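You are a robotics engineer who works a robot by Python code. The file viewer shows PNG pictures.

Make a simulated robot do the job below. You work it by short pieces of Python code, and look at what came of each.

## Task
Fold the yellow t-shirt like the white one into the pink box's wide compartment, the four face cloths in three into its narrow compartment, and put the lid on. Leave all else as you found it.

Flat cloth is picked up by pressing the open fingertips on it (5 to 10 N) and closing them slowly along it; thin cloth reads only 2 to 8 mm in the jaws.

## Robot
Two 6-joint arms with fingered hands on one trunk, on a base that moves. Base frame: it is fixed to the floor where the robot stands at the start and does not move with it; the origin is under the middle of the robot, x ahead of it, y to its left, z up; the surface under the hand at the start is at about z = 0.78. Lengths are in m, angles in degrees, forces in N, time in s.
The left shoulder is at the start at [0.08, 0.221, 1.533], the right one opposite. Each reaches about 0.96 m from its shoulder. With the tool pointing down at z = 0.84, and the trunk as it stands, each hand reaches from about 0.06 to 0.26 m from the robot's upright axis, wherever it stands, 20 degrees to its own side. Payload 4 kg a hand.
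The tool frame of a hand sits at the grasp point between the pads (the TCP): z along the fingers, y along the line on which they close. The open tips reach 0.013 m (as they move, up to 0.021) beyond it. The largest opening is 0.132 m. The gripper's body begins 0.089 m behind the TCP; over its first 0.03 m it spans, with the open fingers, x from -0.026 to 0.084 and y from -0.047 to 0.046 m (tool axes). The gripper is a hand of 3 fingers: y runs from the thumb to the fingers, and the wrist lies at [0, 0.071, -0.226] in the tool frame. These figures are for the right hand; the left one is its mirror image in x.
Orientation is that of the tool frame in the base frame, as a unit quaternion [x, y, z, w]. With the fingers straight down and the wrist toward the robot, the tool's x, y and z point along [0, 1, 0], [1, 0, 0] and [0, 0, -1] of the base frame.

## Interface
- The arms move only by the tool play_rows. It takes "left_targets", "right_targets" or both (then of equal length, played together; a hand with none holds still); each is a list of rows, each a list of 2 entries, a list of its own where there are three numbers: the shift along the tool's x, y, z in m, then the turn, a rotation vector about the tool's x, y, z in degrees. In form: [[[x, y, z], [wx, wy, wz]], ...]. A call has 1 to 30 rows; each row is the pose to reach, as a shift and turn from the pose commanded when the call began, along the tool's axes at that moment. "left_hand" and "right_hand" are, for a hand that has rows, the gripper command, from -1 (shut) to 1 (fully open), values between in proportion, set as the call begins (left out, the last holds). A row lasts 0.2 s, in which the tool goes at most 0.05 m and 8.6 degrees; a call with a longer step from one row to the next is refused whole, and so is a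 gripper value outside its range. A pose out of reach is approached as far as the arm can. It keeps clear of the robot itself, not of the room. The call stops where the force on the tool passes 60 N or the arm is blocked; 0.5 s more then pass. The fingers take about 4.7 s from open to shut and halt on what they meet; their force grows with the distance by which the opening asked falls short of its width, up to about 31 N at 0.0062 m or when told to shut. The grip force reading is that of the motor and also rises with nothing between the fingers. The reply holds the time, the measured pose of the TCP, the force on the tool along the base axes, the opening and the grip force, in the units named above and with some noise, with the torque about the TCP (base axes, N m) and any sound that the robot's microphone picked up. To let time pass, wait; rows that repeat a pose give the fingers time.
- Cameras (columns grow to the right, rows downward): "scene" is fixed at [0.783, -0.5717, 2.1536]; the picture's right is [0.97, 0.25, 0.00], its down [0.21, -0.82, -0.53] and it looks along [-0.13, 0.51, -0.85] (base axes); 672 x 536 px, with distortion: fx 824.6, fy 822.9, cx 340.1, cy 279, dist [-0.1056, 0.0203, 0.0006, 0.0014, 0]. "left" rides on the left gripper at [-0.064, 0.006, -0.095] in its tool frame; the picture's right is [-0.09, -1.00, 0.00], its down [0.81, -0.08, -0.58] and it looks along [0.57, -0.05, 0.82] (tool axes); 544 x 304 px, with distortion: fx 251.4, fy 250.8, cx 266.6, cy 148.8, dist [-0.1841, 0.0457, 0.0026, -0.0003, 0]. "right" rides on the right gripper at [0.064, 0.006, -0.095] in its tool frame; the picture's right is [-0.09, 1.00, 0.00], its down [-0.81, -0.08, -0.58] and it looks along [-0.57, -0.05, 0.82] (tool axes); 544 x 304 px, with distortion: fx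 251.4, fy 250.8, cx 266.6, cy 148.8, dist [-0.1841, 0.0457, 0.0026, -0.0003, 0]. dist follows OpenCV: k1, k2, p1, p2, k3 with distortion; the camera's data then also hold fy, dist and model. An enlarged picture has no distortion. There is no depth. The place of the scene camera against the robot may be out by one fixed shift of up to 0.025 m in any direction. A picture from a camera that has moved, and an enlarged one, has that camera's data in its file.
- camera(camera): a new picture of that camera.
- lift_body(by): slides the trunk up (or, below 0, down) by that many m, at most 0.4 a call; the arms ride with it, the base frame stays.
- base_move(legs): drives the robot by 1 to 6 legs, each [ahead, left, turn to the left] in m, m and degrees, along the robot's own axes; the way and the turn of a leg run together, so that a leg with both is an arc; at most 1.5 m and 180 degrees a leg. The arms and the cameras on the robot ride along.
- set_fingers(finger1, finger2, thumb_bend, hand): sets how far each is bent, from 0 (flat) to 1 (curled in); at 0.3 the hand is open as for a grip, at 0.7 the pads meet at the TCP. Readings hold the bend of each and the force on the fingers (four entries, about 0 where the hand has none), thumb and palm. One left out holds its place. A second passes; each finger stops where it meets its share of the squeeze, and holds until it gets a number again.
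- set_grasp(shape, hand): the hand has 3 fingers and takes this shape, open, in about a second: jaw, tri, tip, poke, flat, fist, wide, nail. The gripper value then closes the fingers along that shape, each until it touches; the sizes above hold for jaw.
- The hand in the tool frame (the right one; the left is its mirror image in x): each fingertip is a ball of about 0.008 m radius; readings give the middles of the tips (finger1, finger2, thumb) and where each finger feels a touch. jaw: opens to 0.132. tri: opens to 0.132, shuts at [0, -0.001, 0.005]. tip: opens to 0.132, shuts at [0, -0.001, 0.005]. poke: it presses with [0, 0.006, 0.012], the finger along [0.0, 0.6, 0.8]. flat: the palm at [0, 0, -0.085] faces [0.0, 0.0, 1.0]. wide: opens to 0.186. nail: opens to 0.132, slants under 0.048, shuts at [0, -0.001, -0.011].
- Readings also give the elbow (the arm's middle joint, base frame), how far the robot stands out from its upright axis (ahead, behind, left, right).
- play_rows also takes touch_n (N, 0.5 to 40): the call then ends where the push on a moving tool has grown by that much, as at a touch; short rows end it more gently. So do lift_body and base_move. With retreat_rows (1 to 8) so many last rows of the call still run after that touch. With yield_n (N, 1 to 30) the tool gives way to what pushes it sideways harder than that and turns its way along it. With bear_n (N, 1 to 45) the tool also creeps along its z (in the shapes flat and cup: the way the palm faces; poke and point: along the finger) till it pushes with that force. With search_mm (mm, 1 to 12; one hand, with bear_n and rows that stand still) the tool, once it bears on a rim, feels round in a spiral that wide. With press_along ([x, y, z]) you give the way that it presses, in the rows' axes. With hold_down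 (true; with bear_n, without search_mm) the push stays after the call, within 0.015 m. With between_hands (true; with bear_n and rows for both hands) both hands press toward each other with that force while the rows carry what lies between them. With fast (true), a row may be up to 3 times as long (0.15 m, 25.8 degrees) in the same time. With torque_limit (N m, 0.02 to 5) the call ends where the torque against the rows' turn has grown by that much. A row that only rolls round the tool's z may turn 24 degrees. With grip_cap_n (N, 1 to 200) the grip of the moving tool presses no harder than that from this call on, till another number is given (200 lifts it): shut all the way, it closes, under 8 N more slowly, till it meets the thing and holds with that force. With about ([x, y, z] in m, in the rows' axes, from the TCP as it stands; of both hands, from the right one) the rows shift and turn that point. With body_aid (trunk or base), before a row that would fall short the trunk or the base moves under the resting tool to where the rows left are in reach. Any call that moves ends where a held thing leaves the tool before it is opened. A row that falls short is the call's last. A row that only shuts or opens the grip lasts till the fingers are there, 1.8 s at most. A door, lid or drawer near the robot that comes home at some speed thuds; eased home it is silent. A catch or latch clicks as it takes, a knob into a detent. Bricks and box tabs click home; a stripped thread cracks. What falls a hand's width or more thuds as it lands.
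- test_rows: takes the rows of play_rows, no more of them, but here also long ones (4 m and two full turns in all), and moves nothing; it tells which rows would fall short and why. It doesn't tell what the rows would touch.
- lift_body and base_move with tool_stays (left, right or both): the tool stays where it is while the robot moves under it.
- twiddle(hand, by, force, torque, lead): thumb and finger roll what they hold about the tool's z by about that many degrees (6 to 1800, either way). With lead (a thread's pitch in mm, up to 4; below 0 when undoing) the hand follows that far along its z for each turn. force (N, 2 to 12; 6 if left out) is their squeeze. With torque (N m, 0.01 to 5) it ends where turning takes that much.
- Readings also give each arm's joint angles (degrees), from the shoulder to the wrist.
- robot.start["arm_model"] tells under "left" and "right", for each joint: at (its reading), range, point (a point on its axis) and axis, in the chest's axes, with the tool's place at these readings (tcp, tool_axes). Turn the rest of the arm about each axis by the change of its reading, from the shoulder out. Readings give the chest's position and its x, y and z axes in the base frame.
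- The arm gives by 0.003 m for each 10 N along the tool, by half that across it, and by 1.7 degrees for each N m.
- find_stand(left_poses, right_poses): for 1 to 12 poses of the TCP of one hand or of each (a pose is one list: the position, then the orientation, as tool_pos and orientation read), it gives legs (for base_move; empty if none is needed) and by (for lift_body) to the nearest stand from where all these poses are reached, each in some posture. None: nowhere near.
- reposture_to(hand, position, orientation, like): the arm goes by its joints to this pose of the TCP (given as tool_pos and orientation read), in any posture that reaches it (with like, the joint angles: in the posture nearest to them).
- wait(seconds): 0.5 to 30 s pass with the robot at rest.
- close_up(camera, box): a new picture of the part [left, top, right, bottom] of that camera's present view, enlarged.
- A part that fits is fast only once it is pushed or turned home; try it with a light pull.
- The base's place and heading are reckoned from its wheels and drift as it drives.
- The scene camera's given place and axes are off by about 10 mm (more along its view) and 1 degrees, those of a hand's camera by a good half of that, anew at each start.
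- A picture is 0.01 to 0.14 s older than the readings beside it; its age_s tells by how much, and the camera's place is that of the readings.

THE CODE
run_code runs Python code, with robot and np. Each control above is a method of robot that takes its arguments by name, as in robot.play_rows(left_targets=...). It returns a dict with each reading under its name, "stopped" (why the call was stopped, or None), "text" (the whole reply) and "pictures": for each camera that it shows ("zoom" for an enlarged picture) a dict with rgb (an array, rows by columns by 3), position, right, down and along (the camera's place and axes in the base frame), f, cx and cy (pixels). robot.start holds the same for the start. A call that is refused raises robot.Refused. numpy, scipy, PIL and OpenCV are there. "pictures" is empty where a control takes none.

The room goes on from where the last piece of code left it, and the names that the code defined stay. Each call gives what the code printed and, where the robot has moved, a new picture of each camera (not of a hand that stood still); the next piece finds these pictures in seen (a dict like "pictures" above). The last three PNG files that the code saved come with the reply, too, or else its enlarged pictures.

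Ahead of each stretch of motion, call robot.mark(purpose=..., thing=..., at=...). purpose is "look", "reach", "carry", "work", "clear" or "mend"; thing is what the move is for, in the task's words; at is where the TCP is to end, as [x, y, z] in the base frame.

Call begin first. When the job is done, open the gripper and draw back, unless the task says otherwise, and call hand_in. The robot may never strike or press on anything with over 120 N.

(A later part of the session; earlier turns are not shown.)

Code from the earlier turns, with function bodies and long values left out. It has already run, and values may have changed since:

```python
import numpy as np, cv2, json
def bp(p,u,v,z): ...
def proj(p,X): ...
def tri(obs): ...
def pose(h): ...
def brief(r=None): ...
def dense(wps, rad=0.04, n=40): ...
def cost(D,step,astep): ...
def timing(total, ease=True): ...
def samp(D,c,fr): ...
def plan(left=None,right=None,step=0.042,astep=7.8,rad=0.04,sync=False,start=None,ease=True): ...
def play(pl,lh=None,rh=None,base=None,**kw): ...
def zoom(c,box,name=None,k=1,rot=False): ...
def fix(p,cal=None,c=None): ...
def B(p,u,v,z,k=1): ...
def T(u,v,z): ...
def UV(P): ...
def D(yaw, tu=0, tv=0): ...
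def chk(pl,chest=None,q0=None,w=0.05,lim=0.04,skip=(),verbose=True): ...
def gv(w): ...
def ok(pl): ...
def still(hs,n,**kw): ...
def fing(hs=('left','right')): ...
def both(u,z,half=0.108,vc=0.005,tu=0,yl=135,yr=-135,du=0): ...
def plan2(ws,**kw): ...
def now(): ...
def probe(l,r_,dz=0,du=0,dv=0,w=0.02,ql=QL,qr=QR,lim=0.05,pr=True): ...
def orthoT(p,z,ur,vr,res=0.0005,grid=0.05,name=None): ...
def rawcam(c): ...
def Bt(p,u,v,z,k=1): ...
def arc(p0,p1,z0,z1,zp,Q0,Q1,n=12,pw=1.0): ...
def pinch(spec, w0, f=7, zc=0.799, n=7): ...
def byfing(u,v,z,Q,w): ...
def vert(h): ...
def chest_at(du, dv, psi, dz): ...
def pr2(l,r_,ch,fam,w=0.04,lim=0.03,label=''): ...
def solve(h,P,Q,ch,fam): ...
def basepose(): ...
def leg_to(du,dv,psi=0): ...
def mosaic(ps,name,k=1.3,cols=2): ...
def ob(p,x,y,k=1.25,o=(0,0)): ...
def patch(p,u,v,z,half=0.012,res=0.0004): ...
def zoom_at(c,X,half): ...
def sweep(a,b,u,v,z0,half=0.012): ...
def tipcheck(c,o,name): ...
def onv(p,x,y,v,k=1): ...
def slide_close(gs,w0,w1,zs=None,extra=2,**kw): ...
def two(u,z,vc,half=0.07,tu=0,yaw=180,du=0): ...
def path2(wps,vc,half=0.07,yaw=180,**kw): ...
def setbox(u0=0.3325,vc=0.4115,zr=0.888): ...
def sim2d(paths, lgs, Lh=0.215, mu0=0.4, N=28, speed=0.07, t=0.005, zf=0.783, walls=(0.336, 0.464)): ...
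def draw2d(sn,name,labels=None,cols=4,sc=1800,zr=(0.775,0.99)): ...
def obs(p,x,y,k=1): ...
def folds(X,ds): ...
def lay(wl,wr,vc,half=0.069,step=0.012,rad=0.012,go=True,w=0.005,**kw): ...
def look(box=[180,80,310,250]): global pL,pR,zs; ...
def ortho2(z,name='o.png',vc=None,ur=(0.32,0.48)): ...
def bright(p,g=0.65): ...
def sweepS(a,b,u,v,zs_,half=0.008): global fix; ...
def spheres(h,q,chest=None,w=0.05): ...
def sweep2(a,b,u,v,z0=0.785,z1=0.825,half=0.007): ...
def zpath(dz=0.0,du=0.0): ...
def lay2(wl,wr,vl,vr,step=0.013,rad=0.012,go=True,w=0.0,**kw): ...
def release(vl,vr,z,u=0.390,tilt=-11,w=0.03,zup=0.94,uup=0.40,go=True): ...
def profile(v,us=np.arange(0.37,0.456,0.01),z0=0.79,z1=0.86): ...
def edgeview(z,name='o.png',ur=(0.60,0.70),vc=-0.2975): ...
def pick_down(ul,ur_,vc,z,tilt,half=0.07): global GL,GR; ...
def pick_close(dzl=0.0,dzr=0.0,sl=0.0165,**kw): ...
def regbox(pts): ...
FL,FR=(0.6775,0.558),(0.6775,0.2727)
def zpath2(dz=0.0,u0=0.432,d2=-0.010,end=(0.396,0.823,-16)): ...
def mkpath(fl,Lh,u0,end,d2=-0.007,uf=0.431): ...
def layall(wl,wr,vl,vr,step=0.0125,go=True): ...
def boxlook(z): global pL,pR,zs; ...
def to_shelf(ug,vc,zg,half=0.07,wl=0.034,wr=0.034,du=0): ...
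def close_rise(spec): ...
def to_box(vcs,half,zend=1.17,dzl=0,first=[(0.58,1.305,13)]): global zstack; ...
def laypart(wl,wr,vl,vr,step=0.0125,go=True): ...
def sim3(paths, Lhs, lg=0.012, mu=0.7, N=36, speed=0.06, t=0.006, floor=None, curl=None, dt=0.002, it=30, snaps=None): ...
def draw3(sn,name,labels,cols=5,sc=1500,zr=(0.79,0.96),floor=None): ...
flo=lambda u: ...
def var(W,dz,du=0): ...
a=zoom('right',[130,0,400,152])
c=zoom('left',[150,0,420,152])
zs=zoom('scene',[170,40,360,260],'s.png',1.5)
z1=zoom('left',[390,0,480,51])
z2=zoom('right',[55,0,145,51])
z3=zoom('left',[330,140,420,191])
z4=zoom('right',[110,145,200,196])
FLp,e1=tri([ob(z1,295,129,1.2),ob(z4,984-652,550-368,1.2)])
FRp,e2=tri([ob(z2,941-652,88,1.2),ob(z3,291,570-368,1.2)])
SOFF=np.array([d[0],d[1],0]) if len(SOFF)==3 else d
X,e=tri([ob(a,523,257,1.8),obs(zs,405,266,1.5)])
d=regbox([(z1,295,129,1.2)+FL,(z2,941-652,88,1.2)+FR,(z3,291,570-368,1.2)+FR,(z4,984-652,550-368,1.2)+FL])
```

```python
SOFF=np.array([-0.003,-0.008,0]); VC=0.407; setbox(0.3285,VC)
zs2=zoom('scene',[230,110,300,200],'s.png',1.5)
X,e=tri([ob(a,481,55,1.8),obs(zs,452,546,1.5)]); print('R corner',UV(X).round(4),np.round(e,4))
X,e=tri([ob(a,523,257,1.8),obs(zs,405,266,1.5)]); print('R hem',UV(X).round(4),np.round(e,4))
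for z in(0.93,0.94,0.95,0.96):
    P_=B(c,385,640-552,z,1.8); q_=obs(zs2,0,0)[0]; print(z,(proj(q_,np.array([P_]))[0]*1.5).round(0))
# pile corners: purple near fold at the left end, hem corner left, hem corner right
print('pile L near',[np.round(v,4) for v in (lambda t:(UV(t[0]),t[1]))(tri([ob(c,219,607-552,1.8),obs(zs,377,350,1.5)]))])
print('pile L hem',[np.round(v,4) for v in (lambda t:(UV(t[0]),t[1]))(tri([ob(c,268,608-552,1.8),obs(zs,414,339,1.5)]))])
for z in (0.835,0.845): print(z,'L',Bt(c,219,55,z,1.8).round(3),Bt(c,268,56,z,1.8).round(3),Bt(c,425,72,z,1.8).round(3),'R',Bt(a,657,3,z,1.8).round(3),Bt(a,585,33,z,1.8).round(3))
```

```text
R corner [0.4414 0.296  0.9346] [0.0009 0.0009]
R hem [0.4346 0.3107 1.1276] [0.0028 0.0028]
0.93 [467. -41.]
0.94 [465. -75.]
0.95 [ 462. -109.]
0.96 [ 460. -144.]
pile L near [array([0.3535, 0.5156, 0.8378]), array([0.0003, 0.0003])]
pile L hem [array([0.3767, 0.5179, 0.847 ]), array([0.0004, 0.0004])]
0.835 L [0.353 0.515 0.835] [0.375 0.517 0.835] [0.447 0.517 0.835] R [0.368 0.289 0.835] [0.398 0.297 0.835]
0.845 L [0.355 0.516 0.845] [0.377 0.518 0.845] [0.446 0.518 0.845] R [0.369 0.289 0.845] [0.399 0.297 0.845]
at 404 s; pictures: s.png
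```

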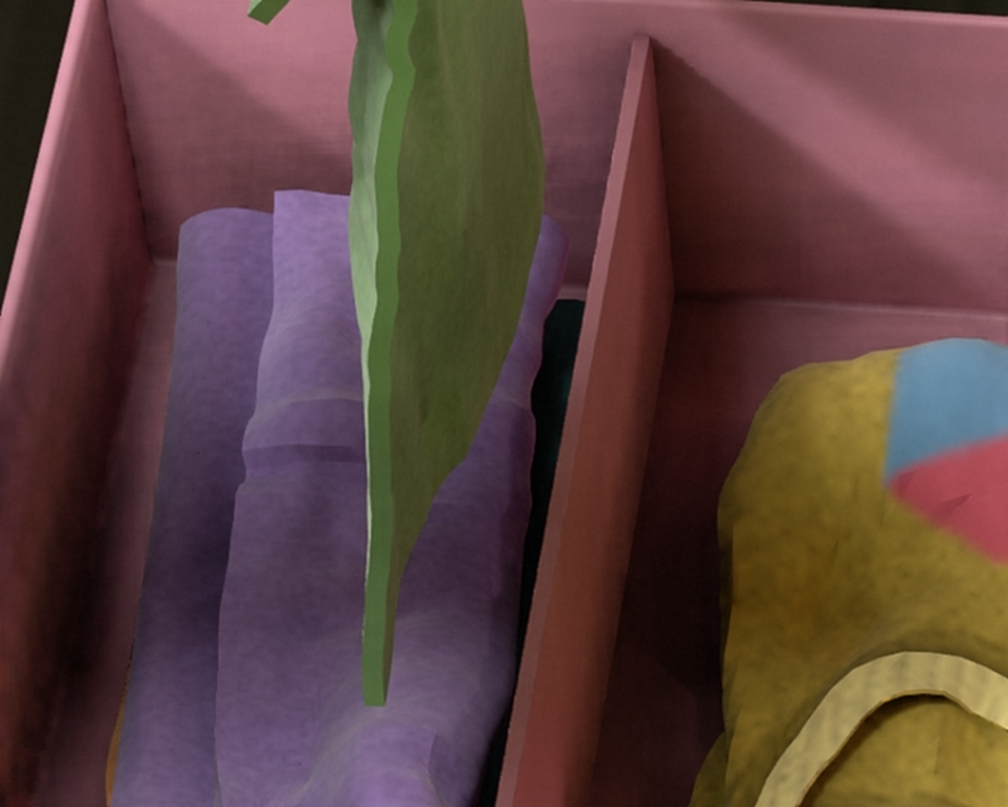

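```python
for x,y in((375,705),(402,570),(440,492),(465,462),(510,340),(543,180)): 
    q_=obs(zs2,x,y,1.5); print(UV(bp(q_[0],q_[1],q_[2],0.937)).round(3),end=' ')
flo2=lambda u:np.interp(u,[0.33,0.348,0.355,0.362,0.374,0.379,0.437,0.444,0.449,0.46],[0.787,0.787,0.835,0.840,0.840,0.846,0.846,0.842,0.82,0.80])
G=[(0.440,1.085,0),(0.440,1.064,0),(0.425,1.055,0),(0.392,1.036,0),(0.366,1.006,0),(0.362,0.976,0),(0.398,0.959,6),(0.437,0.938,13),(0.436,0.916,14),(0.416,0.903,3),(0.394,0.892,-10),(0.392,0.882,-15)]
paths=[];Ls_=[];lab=[];cu=[]
for du_ in(-0.008,0,0.008):
    for Lh_,c_ in ((0.206,0),(0.213,0),(0.220,0),(0.213,25),(0.213,-25),(0.220,-25)):
        W=np.array(G); W[:4,0]+=du_; paths.append(W);Ls_.append(Lh_);lab.append('%.3f %.3f c%d'%(du_,Lh_,c_));cu.append(c_)
sn=sim3(paths,Ls_,floor=flo2,curl=cu,dt=0.001)
draw3(sn[2:],'d.png',lab,floor=flo2,cols=6,zr=(0.81,0.98))
print()
for b in range(len(paths)): print(lab[b],folds(sn[-1,b],Ls_[b]/35))
```

```text
[0.444 0.293 0.937] [0.445 0.331 0.937] [0.45  0.353 0.937] [0.454 0.362 0.937] [0.459 0.398 0.937] [0.459 0.446 0.937] 
-0.008 0.206 c0 bot 0.071 mid 0.077 top 0.059 | edge 0.431 near 0.362 far 0.434 topedge 0.392 h 0.099
-0.008 0.213 c0 bot 0.079 mid 0.073 top 0.061 | edge 0.445 near 0.366 far 0.436 topedge 0.392 h 0.099
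-0.008 0.220 c0 bot 0.075 mid 0.088 top 0.057 | edge 0.428 near 0.355 far 0.432 topedge 0.392 h 0.099
-0.008 0.213 c25 bot 0.079 mid 0.073 top 0.061 | edge 0.434 near 0.360 far 0.431 topedge 0.392 h 0.099
-0.008 0.213 c-25 bot 0.079 mid 0.073 top 0.061 | edge 0.437 near 0.363 far 0.434 topedge 0.392 h 0.099
-0.008 0.220 c-25 bot 0.088 mid 0.075 top 0.057 | edge 0.431 near 0.357 far 0.427 topedge 0.392 h 0.099
0.000 0.206 c0 bot 0.100 mid 0.106 top 0.000 | edge 0.441 near 0.353 far 0.392 topedge 0.392 h 0.099
0.000 0.213 c0 bot 0.079 mid 0.073 top 0.061 | edge 0.445 near 0.368 far 0.436 topedge 0.392 h 0.099
0.000 0.220 c0 bot 0.088 mid 0.069 top 0.063 | edge 0.451 near 0.369 far 0.434 topedge 0.392 h 0.099
0.000 0.213 c25 bot 0.103 mid 0.110 top 0.000 | edge 0.444 near 0.353 far 0.392 topedge 0.392 h 0.099
0.000 0.213 c-25 bot 0.103 mid 0.110 top 0.000 | edge 0.438 near 0.365 far 0.392 topedge 0.392 h 0.099
0.000 0.220 c-25 bot 0.107 mid 0.113 top 0.000 | edge 0.437 near 0.360 far 0.392 topedge 0.392 h 0.099
0.008 0.206 c0 bot 0.100 mid 0.106 top 0.000 | edge 0.446 near 0.352 far 0.392 topedge 0.392 h 0.099
0.008 0.213 c0 bot 0.085 mid 0.067 top 0.061 | edge 0.449 near 0.369 far 0.435 topedge 0.392 h 0.099
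0.008 0.220 c0 bot 0.094 mid 0.069 top 0.057 | edge 0.452 near 0.367 far 0.431 topedge 0.392 h 0.099
0.008 0.213 c25 bot 0.085 mid 0.067 top 0.061 | edge 0.450 near 0.369 far 0.435 topedge 0.392 h 0.099
0.008 0.213 c-25 bot 0.085 mid 0.067 top 0.061 | edge 0.449 near 0.374 far 0.436 topedge 0.392 h 0.099
0.008 0.220 c-25 bot 0.094 mid 0.063 top 0.063 | edge 0.448 near 0.371 far 0.433 topedge 0.392 h 0.099
at 404 s; pictures: d.png
```

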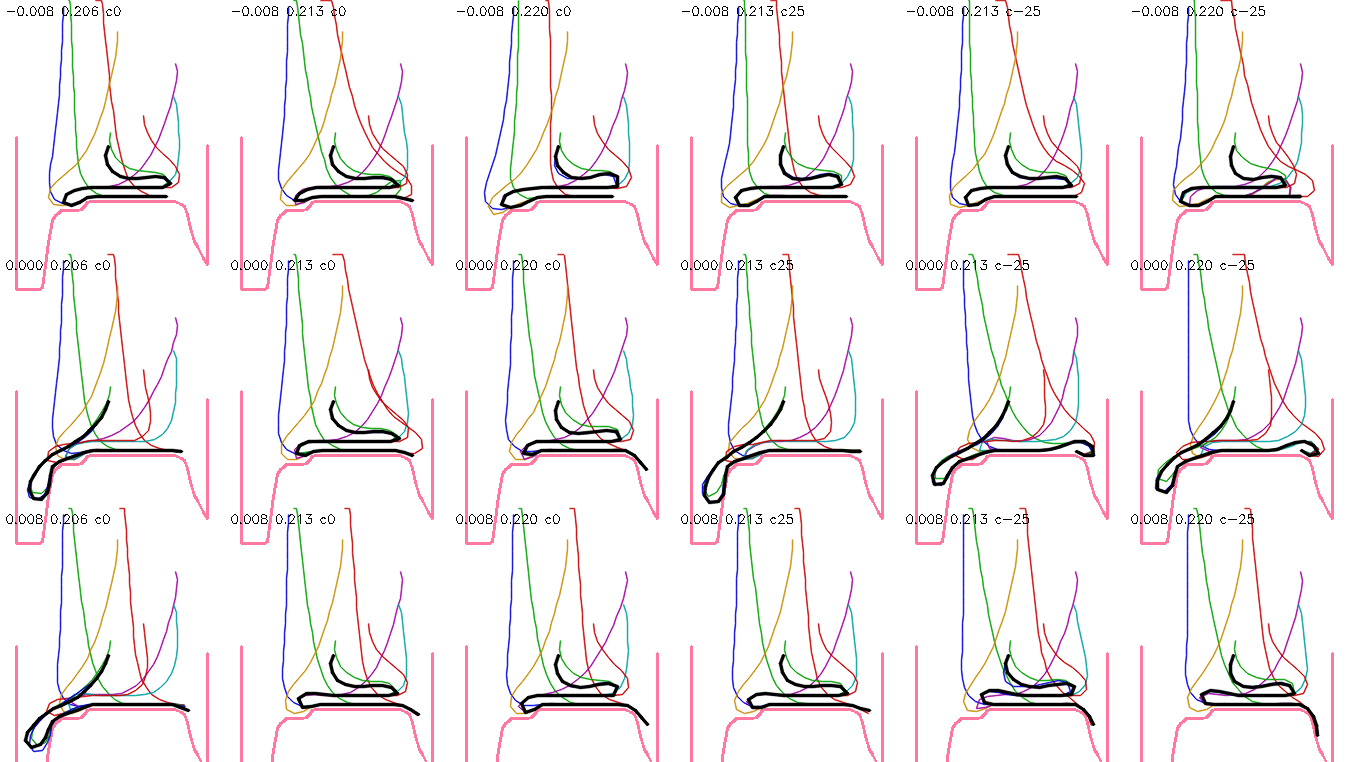

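```python
vl,vr=0.4805,0.3445
robot.mark(purpose='work',thing='face cloth',at=list(T(0.363,VC,1.008)))
f=lambda a,v:(T(a[0],v,a[1]),D(180,a[2]))
W=[(0.428,1.10,0),(0.427,1.066,0),(0.412,1.056,0),(0.382,1.037,0),(0.363,1.008,0)]
Dl=dense([pose('left')]+[f(w_,vl) for w_ in W],0.012); Dr=dense([pose('right')]+[f((w_[0],w_[1]+0.002,0),vr) for w_ in W],0.012)
cc=np.maximum(cost(Dl,0.0125,7.8),cost(Dr,0.0125,7.8)); cc[:40]*=0.55; cc[40:80]*=0.8
fr=timing(cc.sum()); pl={'left':samp(Dl,cc,fr),'right':samp(Dr,cc,fr)}
chk(pl,w=0.0,lim=0.012)
if ok(pl):
    r=play(pl); brief(r)
boxlook(0.85)
```

```text
left rows 13 err 0.0000@2 dq 4 end [ -37.  -18.  126.  -24.  -76. -143.] min [ -37.  -18.  126.  -24.  -96. -159.] max [ -28.    0.  133.  -18.  -76. -143.]
right rows 13 err 0.0000@2 dq 4 end [ -36.  -18.  126.  -22.  -75. -145.] min [ -36.  -18.  126.  -22.  -96. -160.] max [ -29.    1.  132.  -18.  -75. -145.]
  close: {}
t 406.8 stopped None
  left [0.2927, 0.5238, 1.0081] yaw -172.0 z [ 0. -0. -1.] F [-0.6, -0.1, 0.6] w 0.0 gf 12.1 q [-37.2, -18.5, 0.0, 126.2, -24.3, -75.3, -142.4]
  right [0.3117, 0.389, 1.0101] yaw -172.1 z [ 0. -0. -1.] F [0.0, 1.2, 0.4] w 0.0002 gf 12.1 q [-36.5, -18.2, 0.0, 126.3, -23.0, -75.2, -145.0]
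cell 979 552
at 407 s; pictures: scene, right, left, m.png, o.png
```

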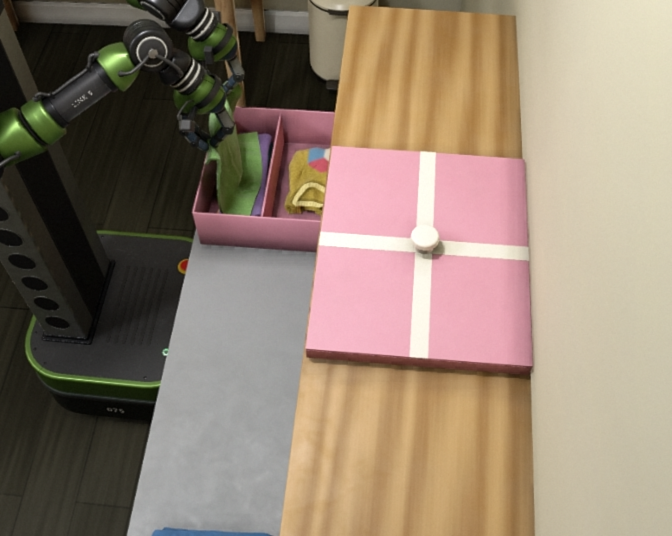

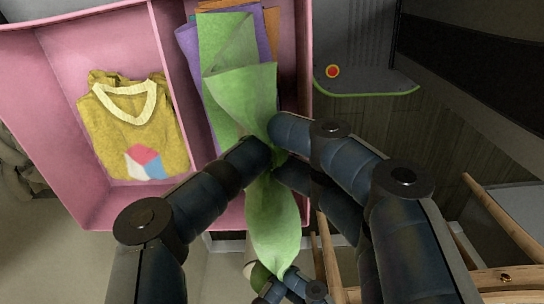

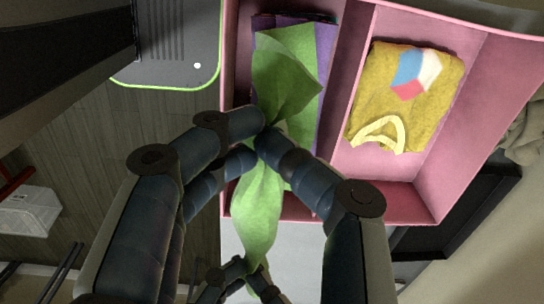

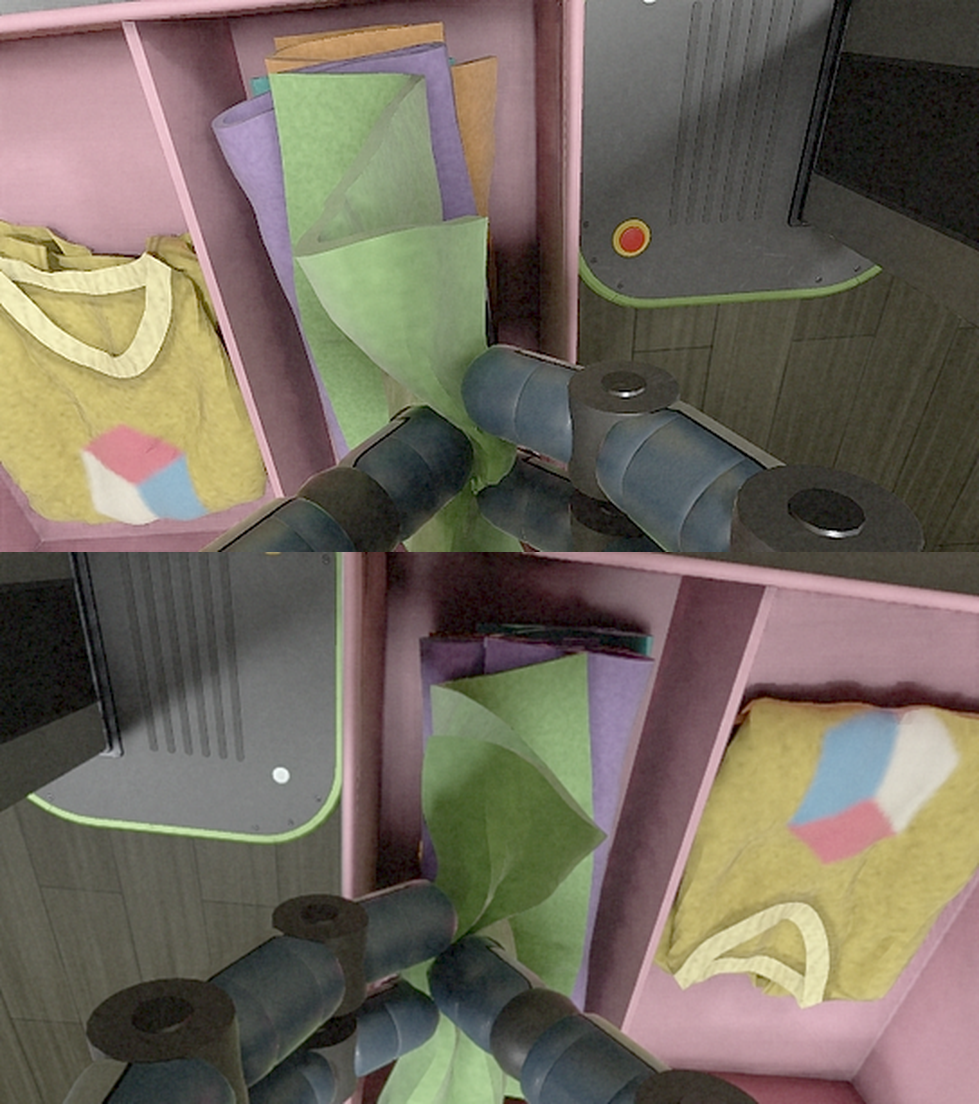

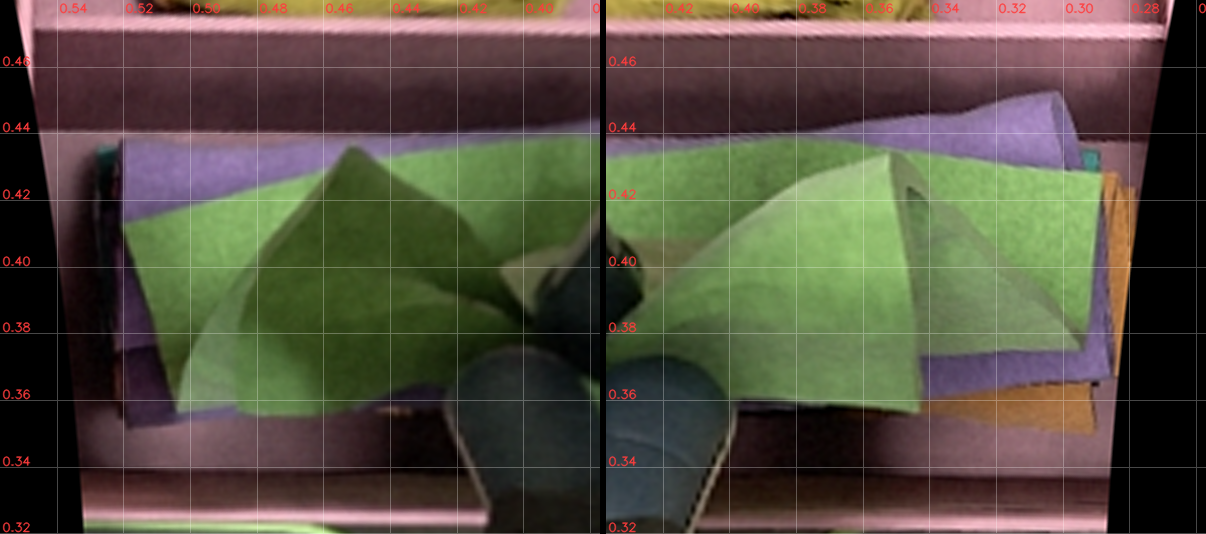

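```python
WL=[(0.360,0.990,0),(0.360,0.973,0),(0.396,0.957,6),(0.435,0.936,13),(0.434,0.915,14),(0.413,0.904,2),(0.391,0.894,-11),(0.387,0.884,-15)]
WR=[(0.356,0.992,0),(0.355,0.975,0),(0.393,0.959,6),(0.434,0.938,13),(0.433,0.916,14),(0.413,0.905,2),(0.391,0.895,-11),(0.387,0.884,-15)]
paths=[];Ls_=[];lab=[];hm=[]
for nm,W,Lh_,he in(('L',[(0.363,1.008,0)]+WL,0.209,0.424),('R',np.array([(0.363,1.01,0)]+WR)+[0.004,0,0],0.214,0.434)):
    for dz in(-0.006,0,0.006):
        W2=np.array(W,float); W2[2:6,1]+=dz; paths.append(W2);Ls_.append(Lh_);hm.append(he);lab.append('%s %.3f'%(nm,dz))
sn=sim4(paths,Ls_,floor=flo2,hem=hm,dt=0.001)
draw3(sn[1:],'d.png',lab,floor=flo2,cols=6,zr=(0.81,0.98))
for b in range(len(paths)): print(lab[b],folds(sn[-1,b],Ls_[b]/35))
laypart(WL,WR,vl,vr,go=False)
```

```text
L -0.006 bot 0.072 mid 0.078 top 0.060 | edge 0.424 near 0.354 far 0.427 topedge 0.387 h 0.101
L 0.000 bot 0.072 mid 0.078 top 0.060 | edge 0.424 near 0.354 far 0.427 topedge 0.387 h 0.101
L 0.006 bot 0.066 mid 0.078 top 0.066 | edge 0.424 near 0.360 far 0.433 topedge 0.387 h 0.101
R -0.006 bot 0.079 mid 0.073 top 0.061 | edge 0.434 near 0.360 far 0.431 topedge 0.391 h 0.101
R 0.000 bot 0.073 mid 0.079 top 0.061 | edge 0.434 near 0.362 far 0.433 topedge 0.391 h 0.101
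R 0.006 bot 0.073 mid 0.079 top 0.061 | edge 0.434 near 0.362 far 0.433 topedge 0.391 h 0.101
left rows 18 err 0.0000@12 dq 7 end [ -27.   -8.   98.  -12.  -68. -149.] min [ -37.  -19.   98.  -38.  -74. -149.] max [ -27.   -8.  125.  -12.  -48. -130.]
right rows 18 err 0.0000@12 dq 6 end [ -28.   -7.   98.  -12.  -68. -151.] min [ -38.  -19.   98.  -37.  -74. -151.] max [ -28.   -7.  125.  -12.  -47. -132.]
  close: {}
at 407 s; pictures: d.png
```

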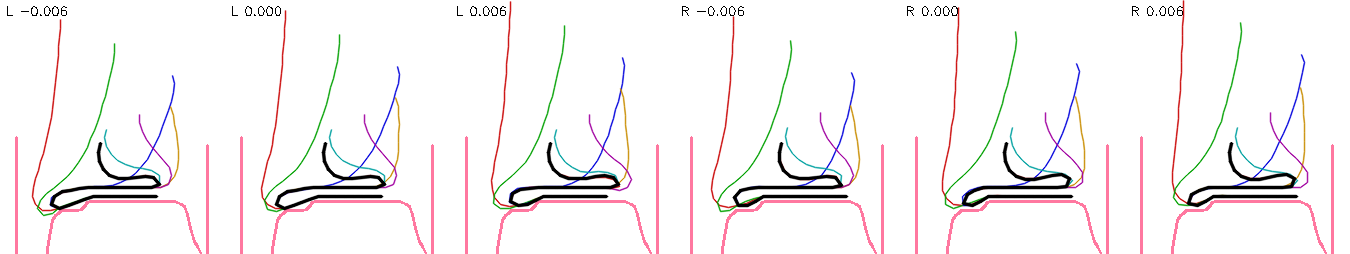

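```python
WL[-2:]=[(0.393,0.894,-11),(0.389,0.884,-15)]; WR[-2:]=[(0.392,0.895,-11),(0.388,0.884,-15)]
robot.mark(purpose='work',thing='face cloth',at=list(T(0.389,VC,0.884)))
laypart(WL,WR,vl,vr)
boxlook(0.86)
```

```text
left rows 18 err 0.0000@12 dq 7 end [ -27.   -8.   98.  -12.  -68. -149.] min [ -37.  -19.   98.  -38.  -74. -149.] max [ -27.   -8.  125.  -12.  -48. -130.]
right rows 18 err 0.0000@12 dq 7 end [ -28.   -7.   97.  -12.  -68. -151.] min [ -38.  -19.   97.  -37.  -74. -151.] max [ -28.   -7.  125.  -12.  -47. -132.]
  close: {}
t 411.0 None [([0.389, 0.48, 0.884], [-0.2, -0.3, -0.7], 0.0), ([0.388, 0.346, 0.884], [-0.2, 0.8, -0.4], 0.0002)]
cell 979 552
at 411 s; pictures: scene, right, left, m.png, o.png
```

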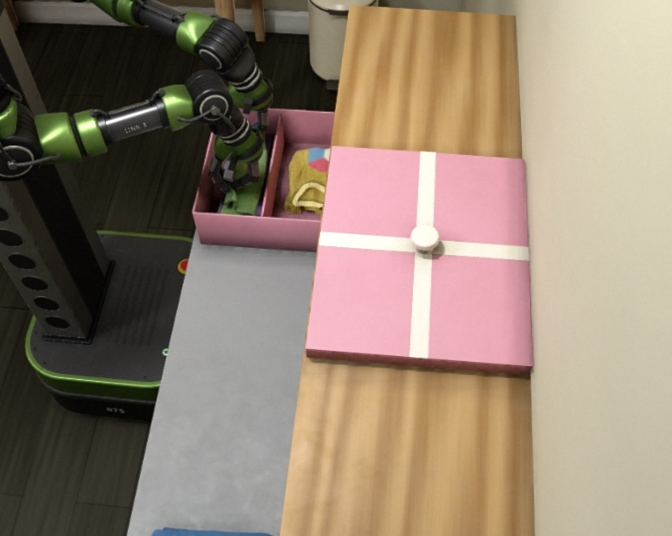

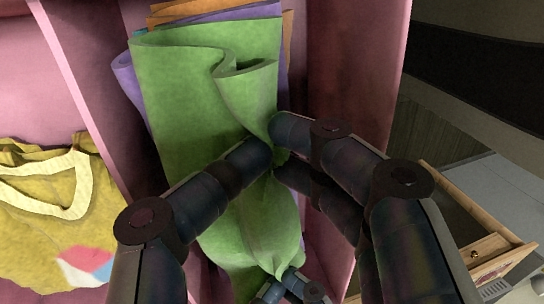

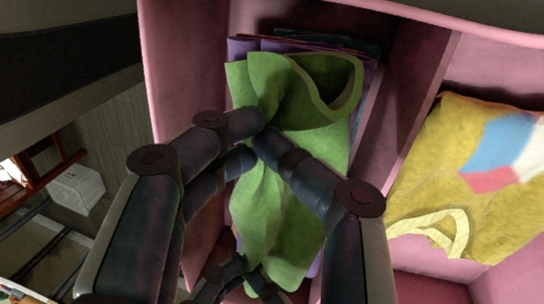

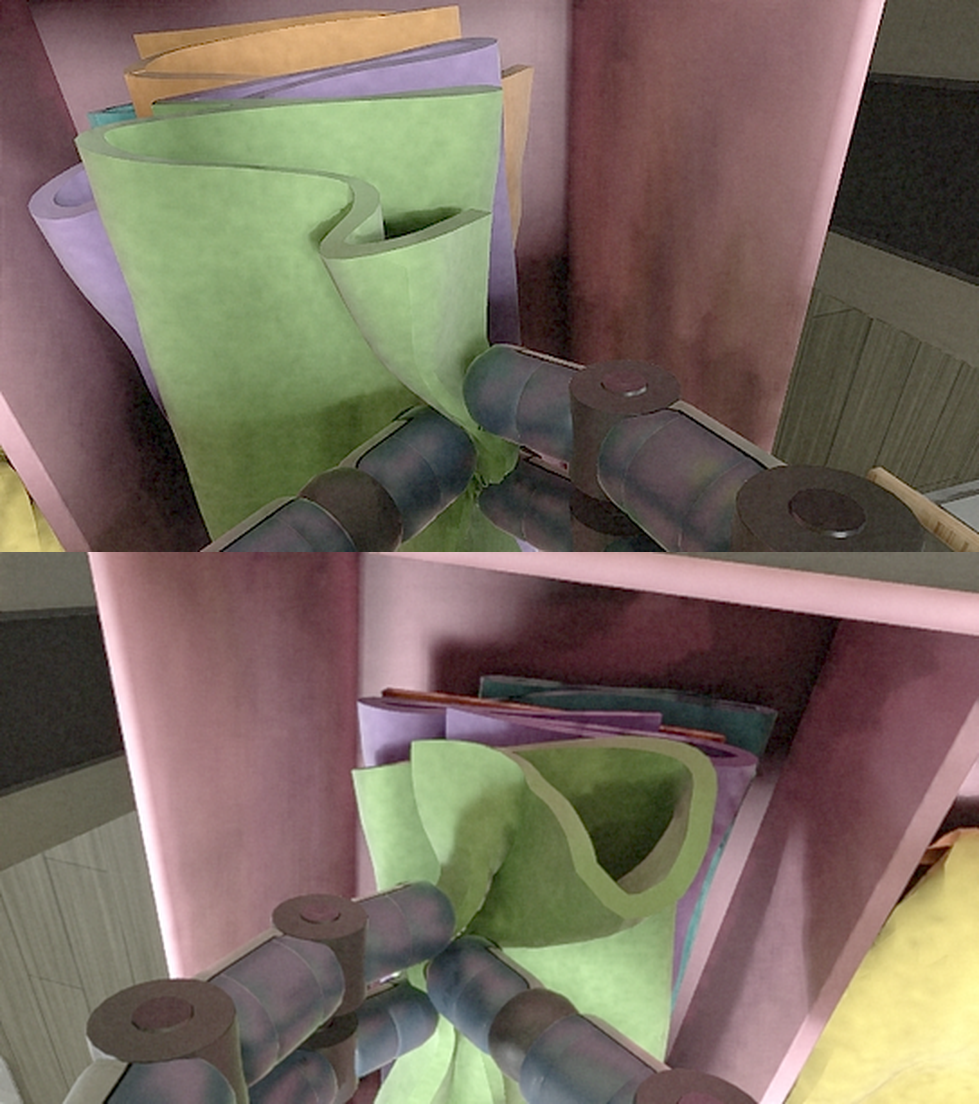

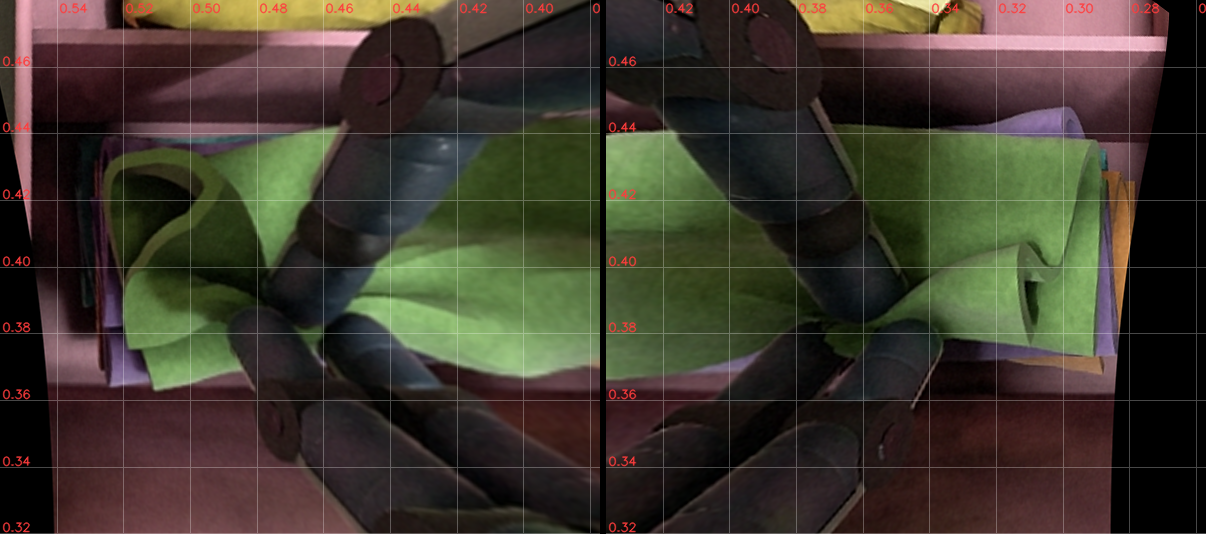

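```python
laypart([(0.371,0.887,-16)],[(0.384,0.884,-15)],vl,vr,step=0.006)
boxlook(0.86)
```

```text
left rows 5 err 0.0000@4 dq 1 end [ -28.  -10.  100.  -12.  -70. -148.] min [ -28.  -10.   98.  -12.  -70. -149.] max [ -27.   -8.  100.  -12.  -69. -148.]
right rows 5 err 0.0000@0 dq 0 end [ -28.   -8.   98.  -12.  -68. -150.] min [ -28.   -8.   98.  -12.  -68. -151.] max [ -28.   -7.   98.  -12.  -68. -150.]
  close: {}
t 412.3 None [([0.371, 0.48, 0.887], [0.0, -1.0, -1.1], 0.0), ([0.384, 0.344, 0.884], [0.6, 1.3, -1.3], 0.0002)]
cell 979 552
at 412 s; pictures: scene, right, left, m.png, o.png
```

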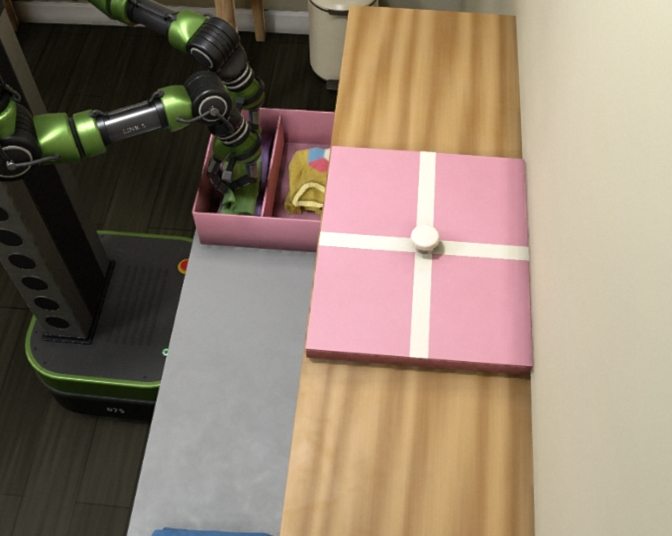

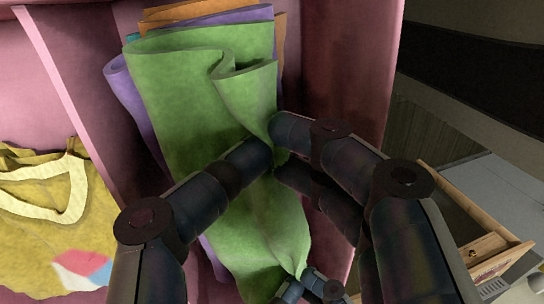

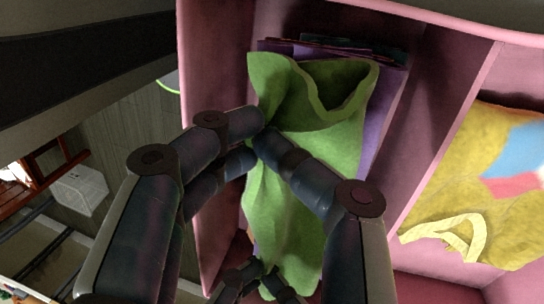

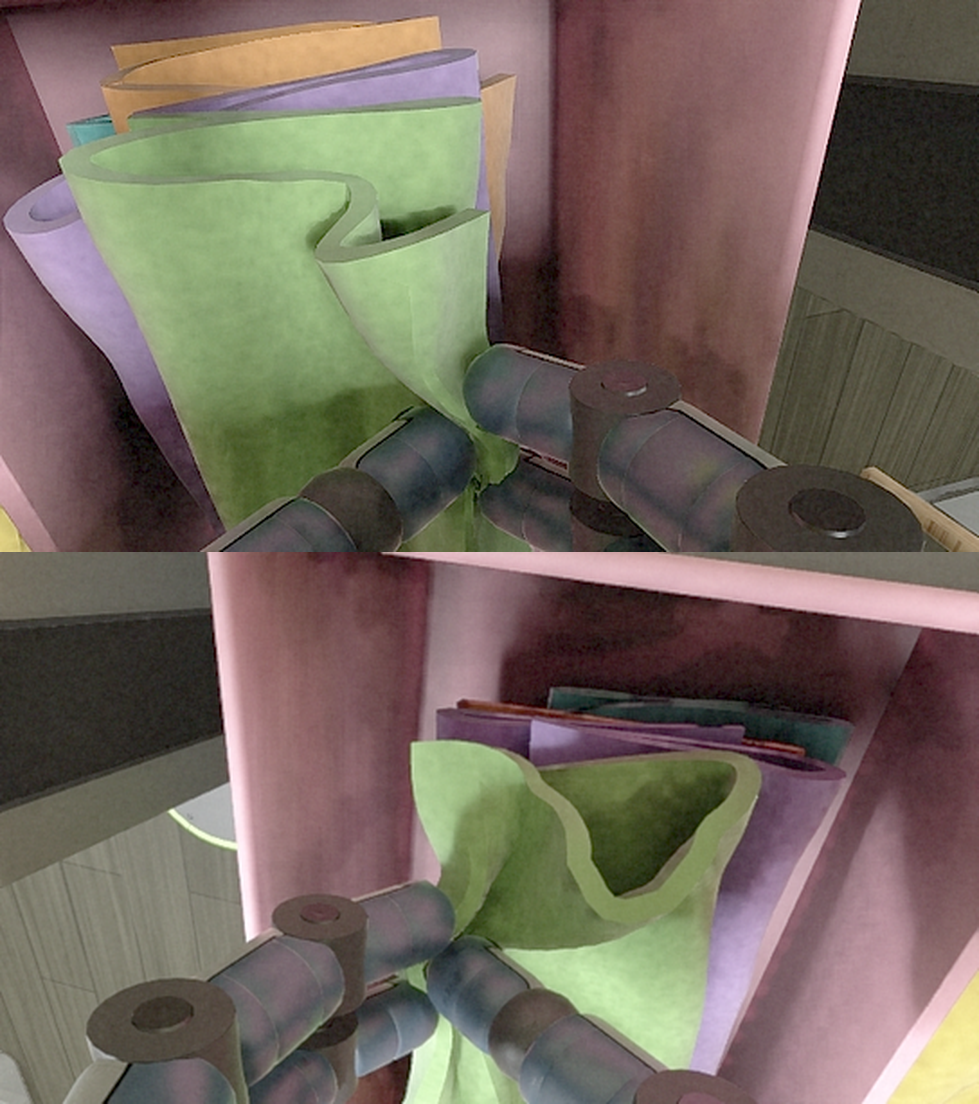

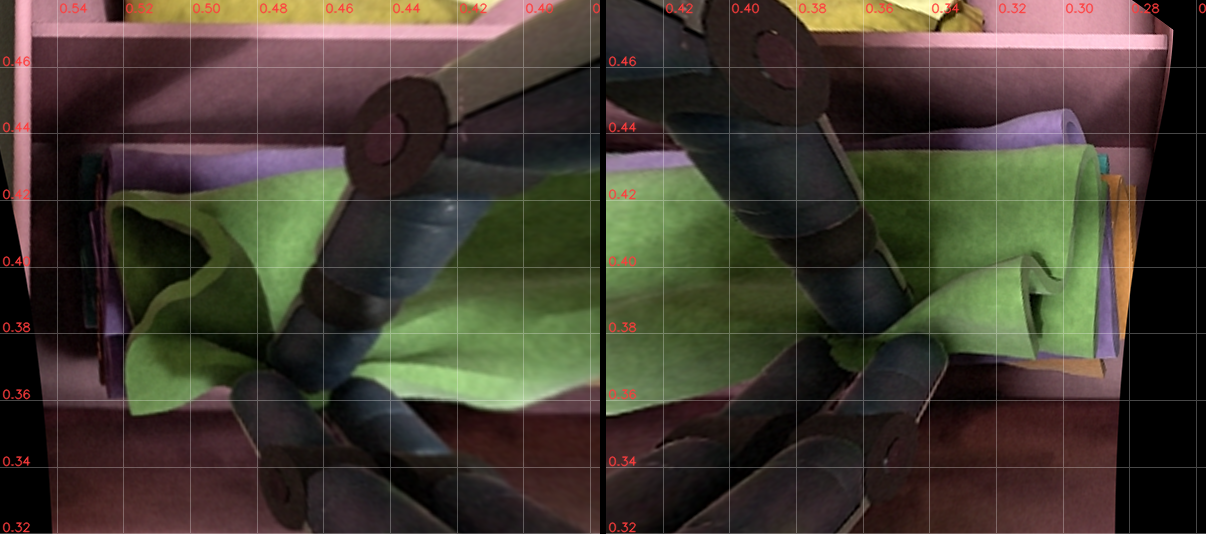

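```python
robot.mark(purpose='clear',thing='face cloth',at=list(T(0.40,VC,0.97)))
pa=plan(left=[(T(0.388,vl,0.882),D(180,-15))],right=[(T(0.387,vr,0.882),D(180,-15))],step=0.005,sync=True,ease=False)
n=len(pa['left']); print(n)
r=play({h:pa[h][:2] for h in pa})if False else None
pl={h:pa[h]+[pa[h][-1]]*2 for h in pa}
chk(pl,w=0.03,lim=0.012)
r=play(pl,lh=gv(0.03),rh=gv(0.03)); brief(r)
boxlook(0.86)
```

```text
4
left rows 6 err 0.0000@2 dq 1 end [ -27.   -8.   98.  -12.  -68. -149.] min [ -28.   -9.   98.  -13.  -69. -149.] max [ -27.   -8.  100.  -12.  -68. -148.]
right rows 6 err 0.0000@0 dq 0 end [ -28.   -7.   97.  -12.  -68. -151.] min [ -28.   -8.   97.  -12.  -68. -151.] max [ -28.   -7.   98.  -12.  -68. -151.]
  close: {'l:bN': (0.011, 'tip', 0)}
t 413.5 stopped None
  left [0.3169, 0.5302, 0.8819] yaw -172.0 z [-0.26 -0.04 -0.96] F [-0.7, -0.1, -0.5] w 0.0313 gf 0.2 q [-27.3, -8.2, 0.0, 98.1, -12.3, -68.3, -149.3]
  right [0.3348, 0.3942, 0.8823] yaw -172.1 z [-0.25 -0.04 -0.97] F [0.7, 0.3, -0.2] w 0.0303 gf 0.0 q [-28.3, -7.9, 0.0, 97.9, -12.4, -67.8, -150.2]
cell 979 552
at 414 s; pictures: scene, right, left, m.png, o.png
```

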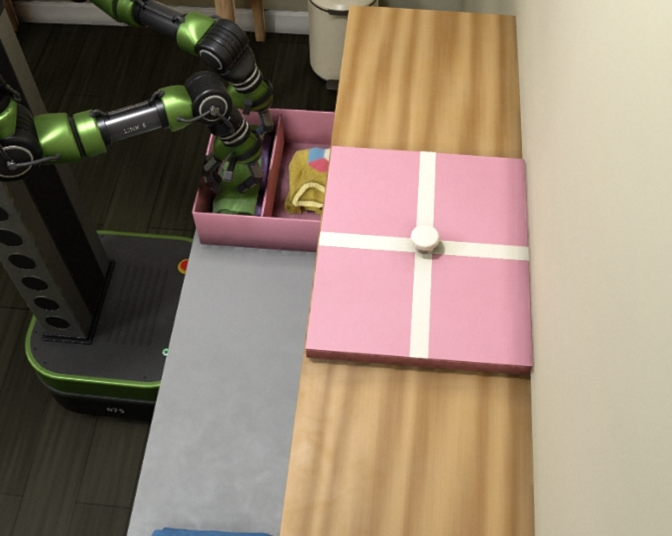

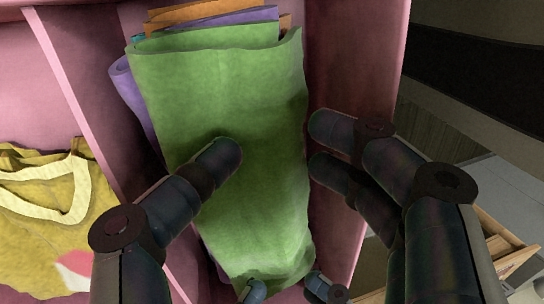

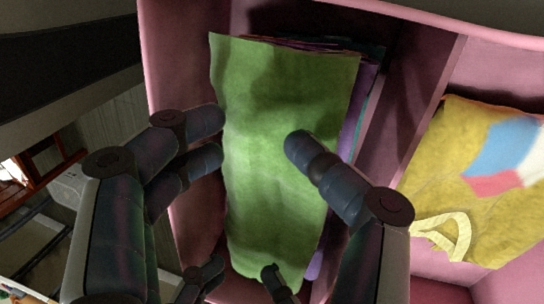

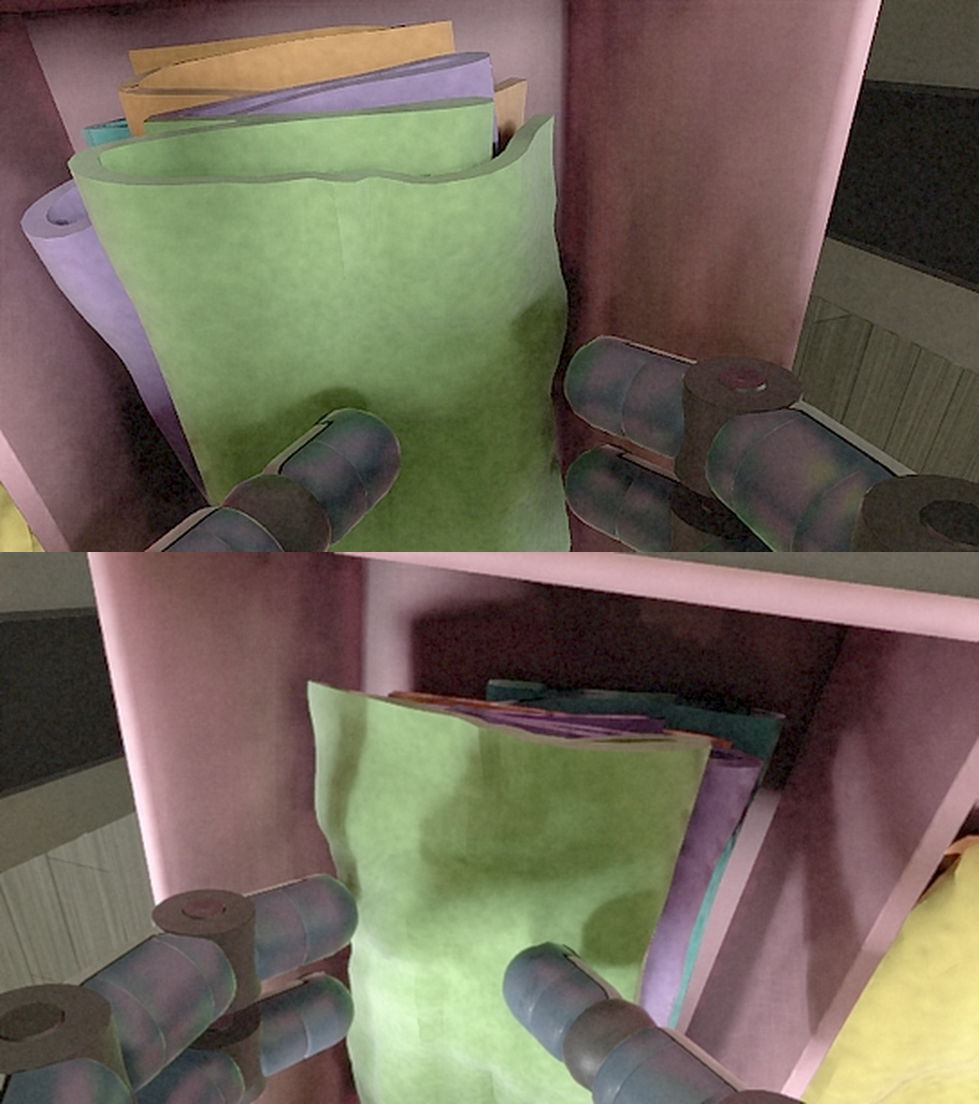

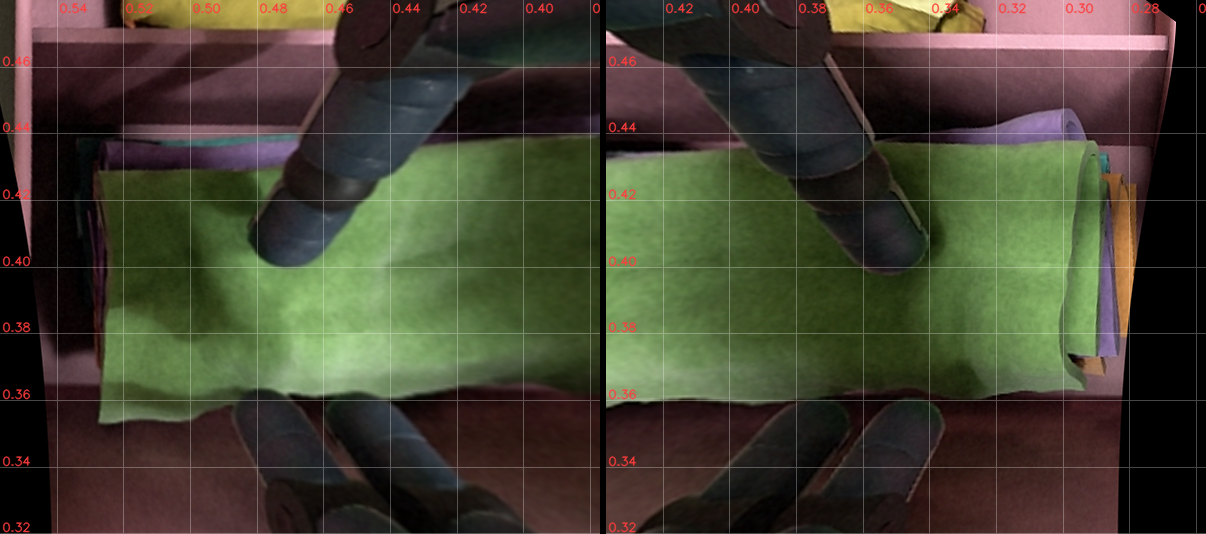

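```python
pl=plan(left=[(T(0.389,vl,0.92),D(180,-12)),(T(0.41,VC+0.085,1.02),D(180,0))],right=[(T(0.389,vr,0.92),D(180,-12)),(T(0.41,VC-0.085,1.02),D(180,0))],step=0.028,sync=True,rad=0.03)
chk(pl,w=0.034,lim=0.012)
robot.mark(purpose='clear',thing='face cloth',at=list(T(0.41,VC,1.02)))
if ok(pl):
    r=play(pl); brief(r)
boxlook(0.862)
zs=zoom('scene',[180,95,345,255],'s.png',1.5)
```

```text
left rows 7 err 0.0000@5 dq 5 end [ -29.  -13.  124.  -19.  -76. -151.] min [ -29.  -13.  101.  -19.  -76. -151.] max [ -28.   -9.  124.  -13.  -69. -149.]
right rows 7 err 0.0000@5 dq 5 end [ -27.  -13.  124.  -17.  -75. -154.] min [ -29.  -13.  100.  -17.  -75. -154.] max [ -27.   -8.  124.  -13.  -69. -150.]
  close: {}
t 415.5 stopped None
  left [0.3371, 0.5449, 1.0204] yaw -172.0 z [ 0. -0. -1.] F [0.0, 0.2, -0.3] w 0.0313 gf 0.1 q [-29.1, -13.2, 0.0, 124.1, -19.5, -75.4, -151.0]
  right [0.3618, 0.3767, 1.0203] yaw -171.9 z [ 0.  0. -1.] F [0.1, 0.2, -0.2] w 0.0301 gf 0.1 q [-27.6, -13.0, 0.0, 123.9, -17.3, -74.5, -154.3]
cell 979 552
at 415 s; pictures: scene, right, left, m.png, o.png, s.png
```

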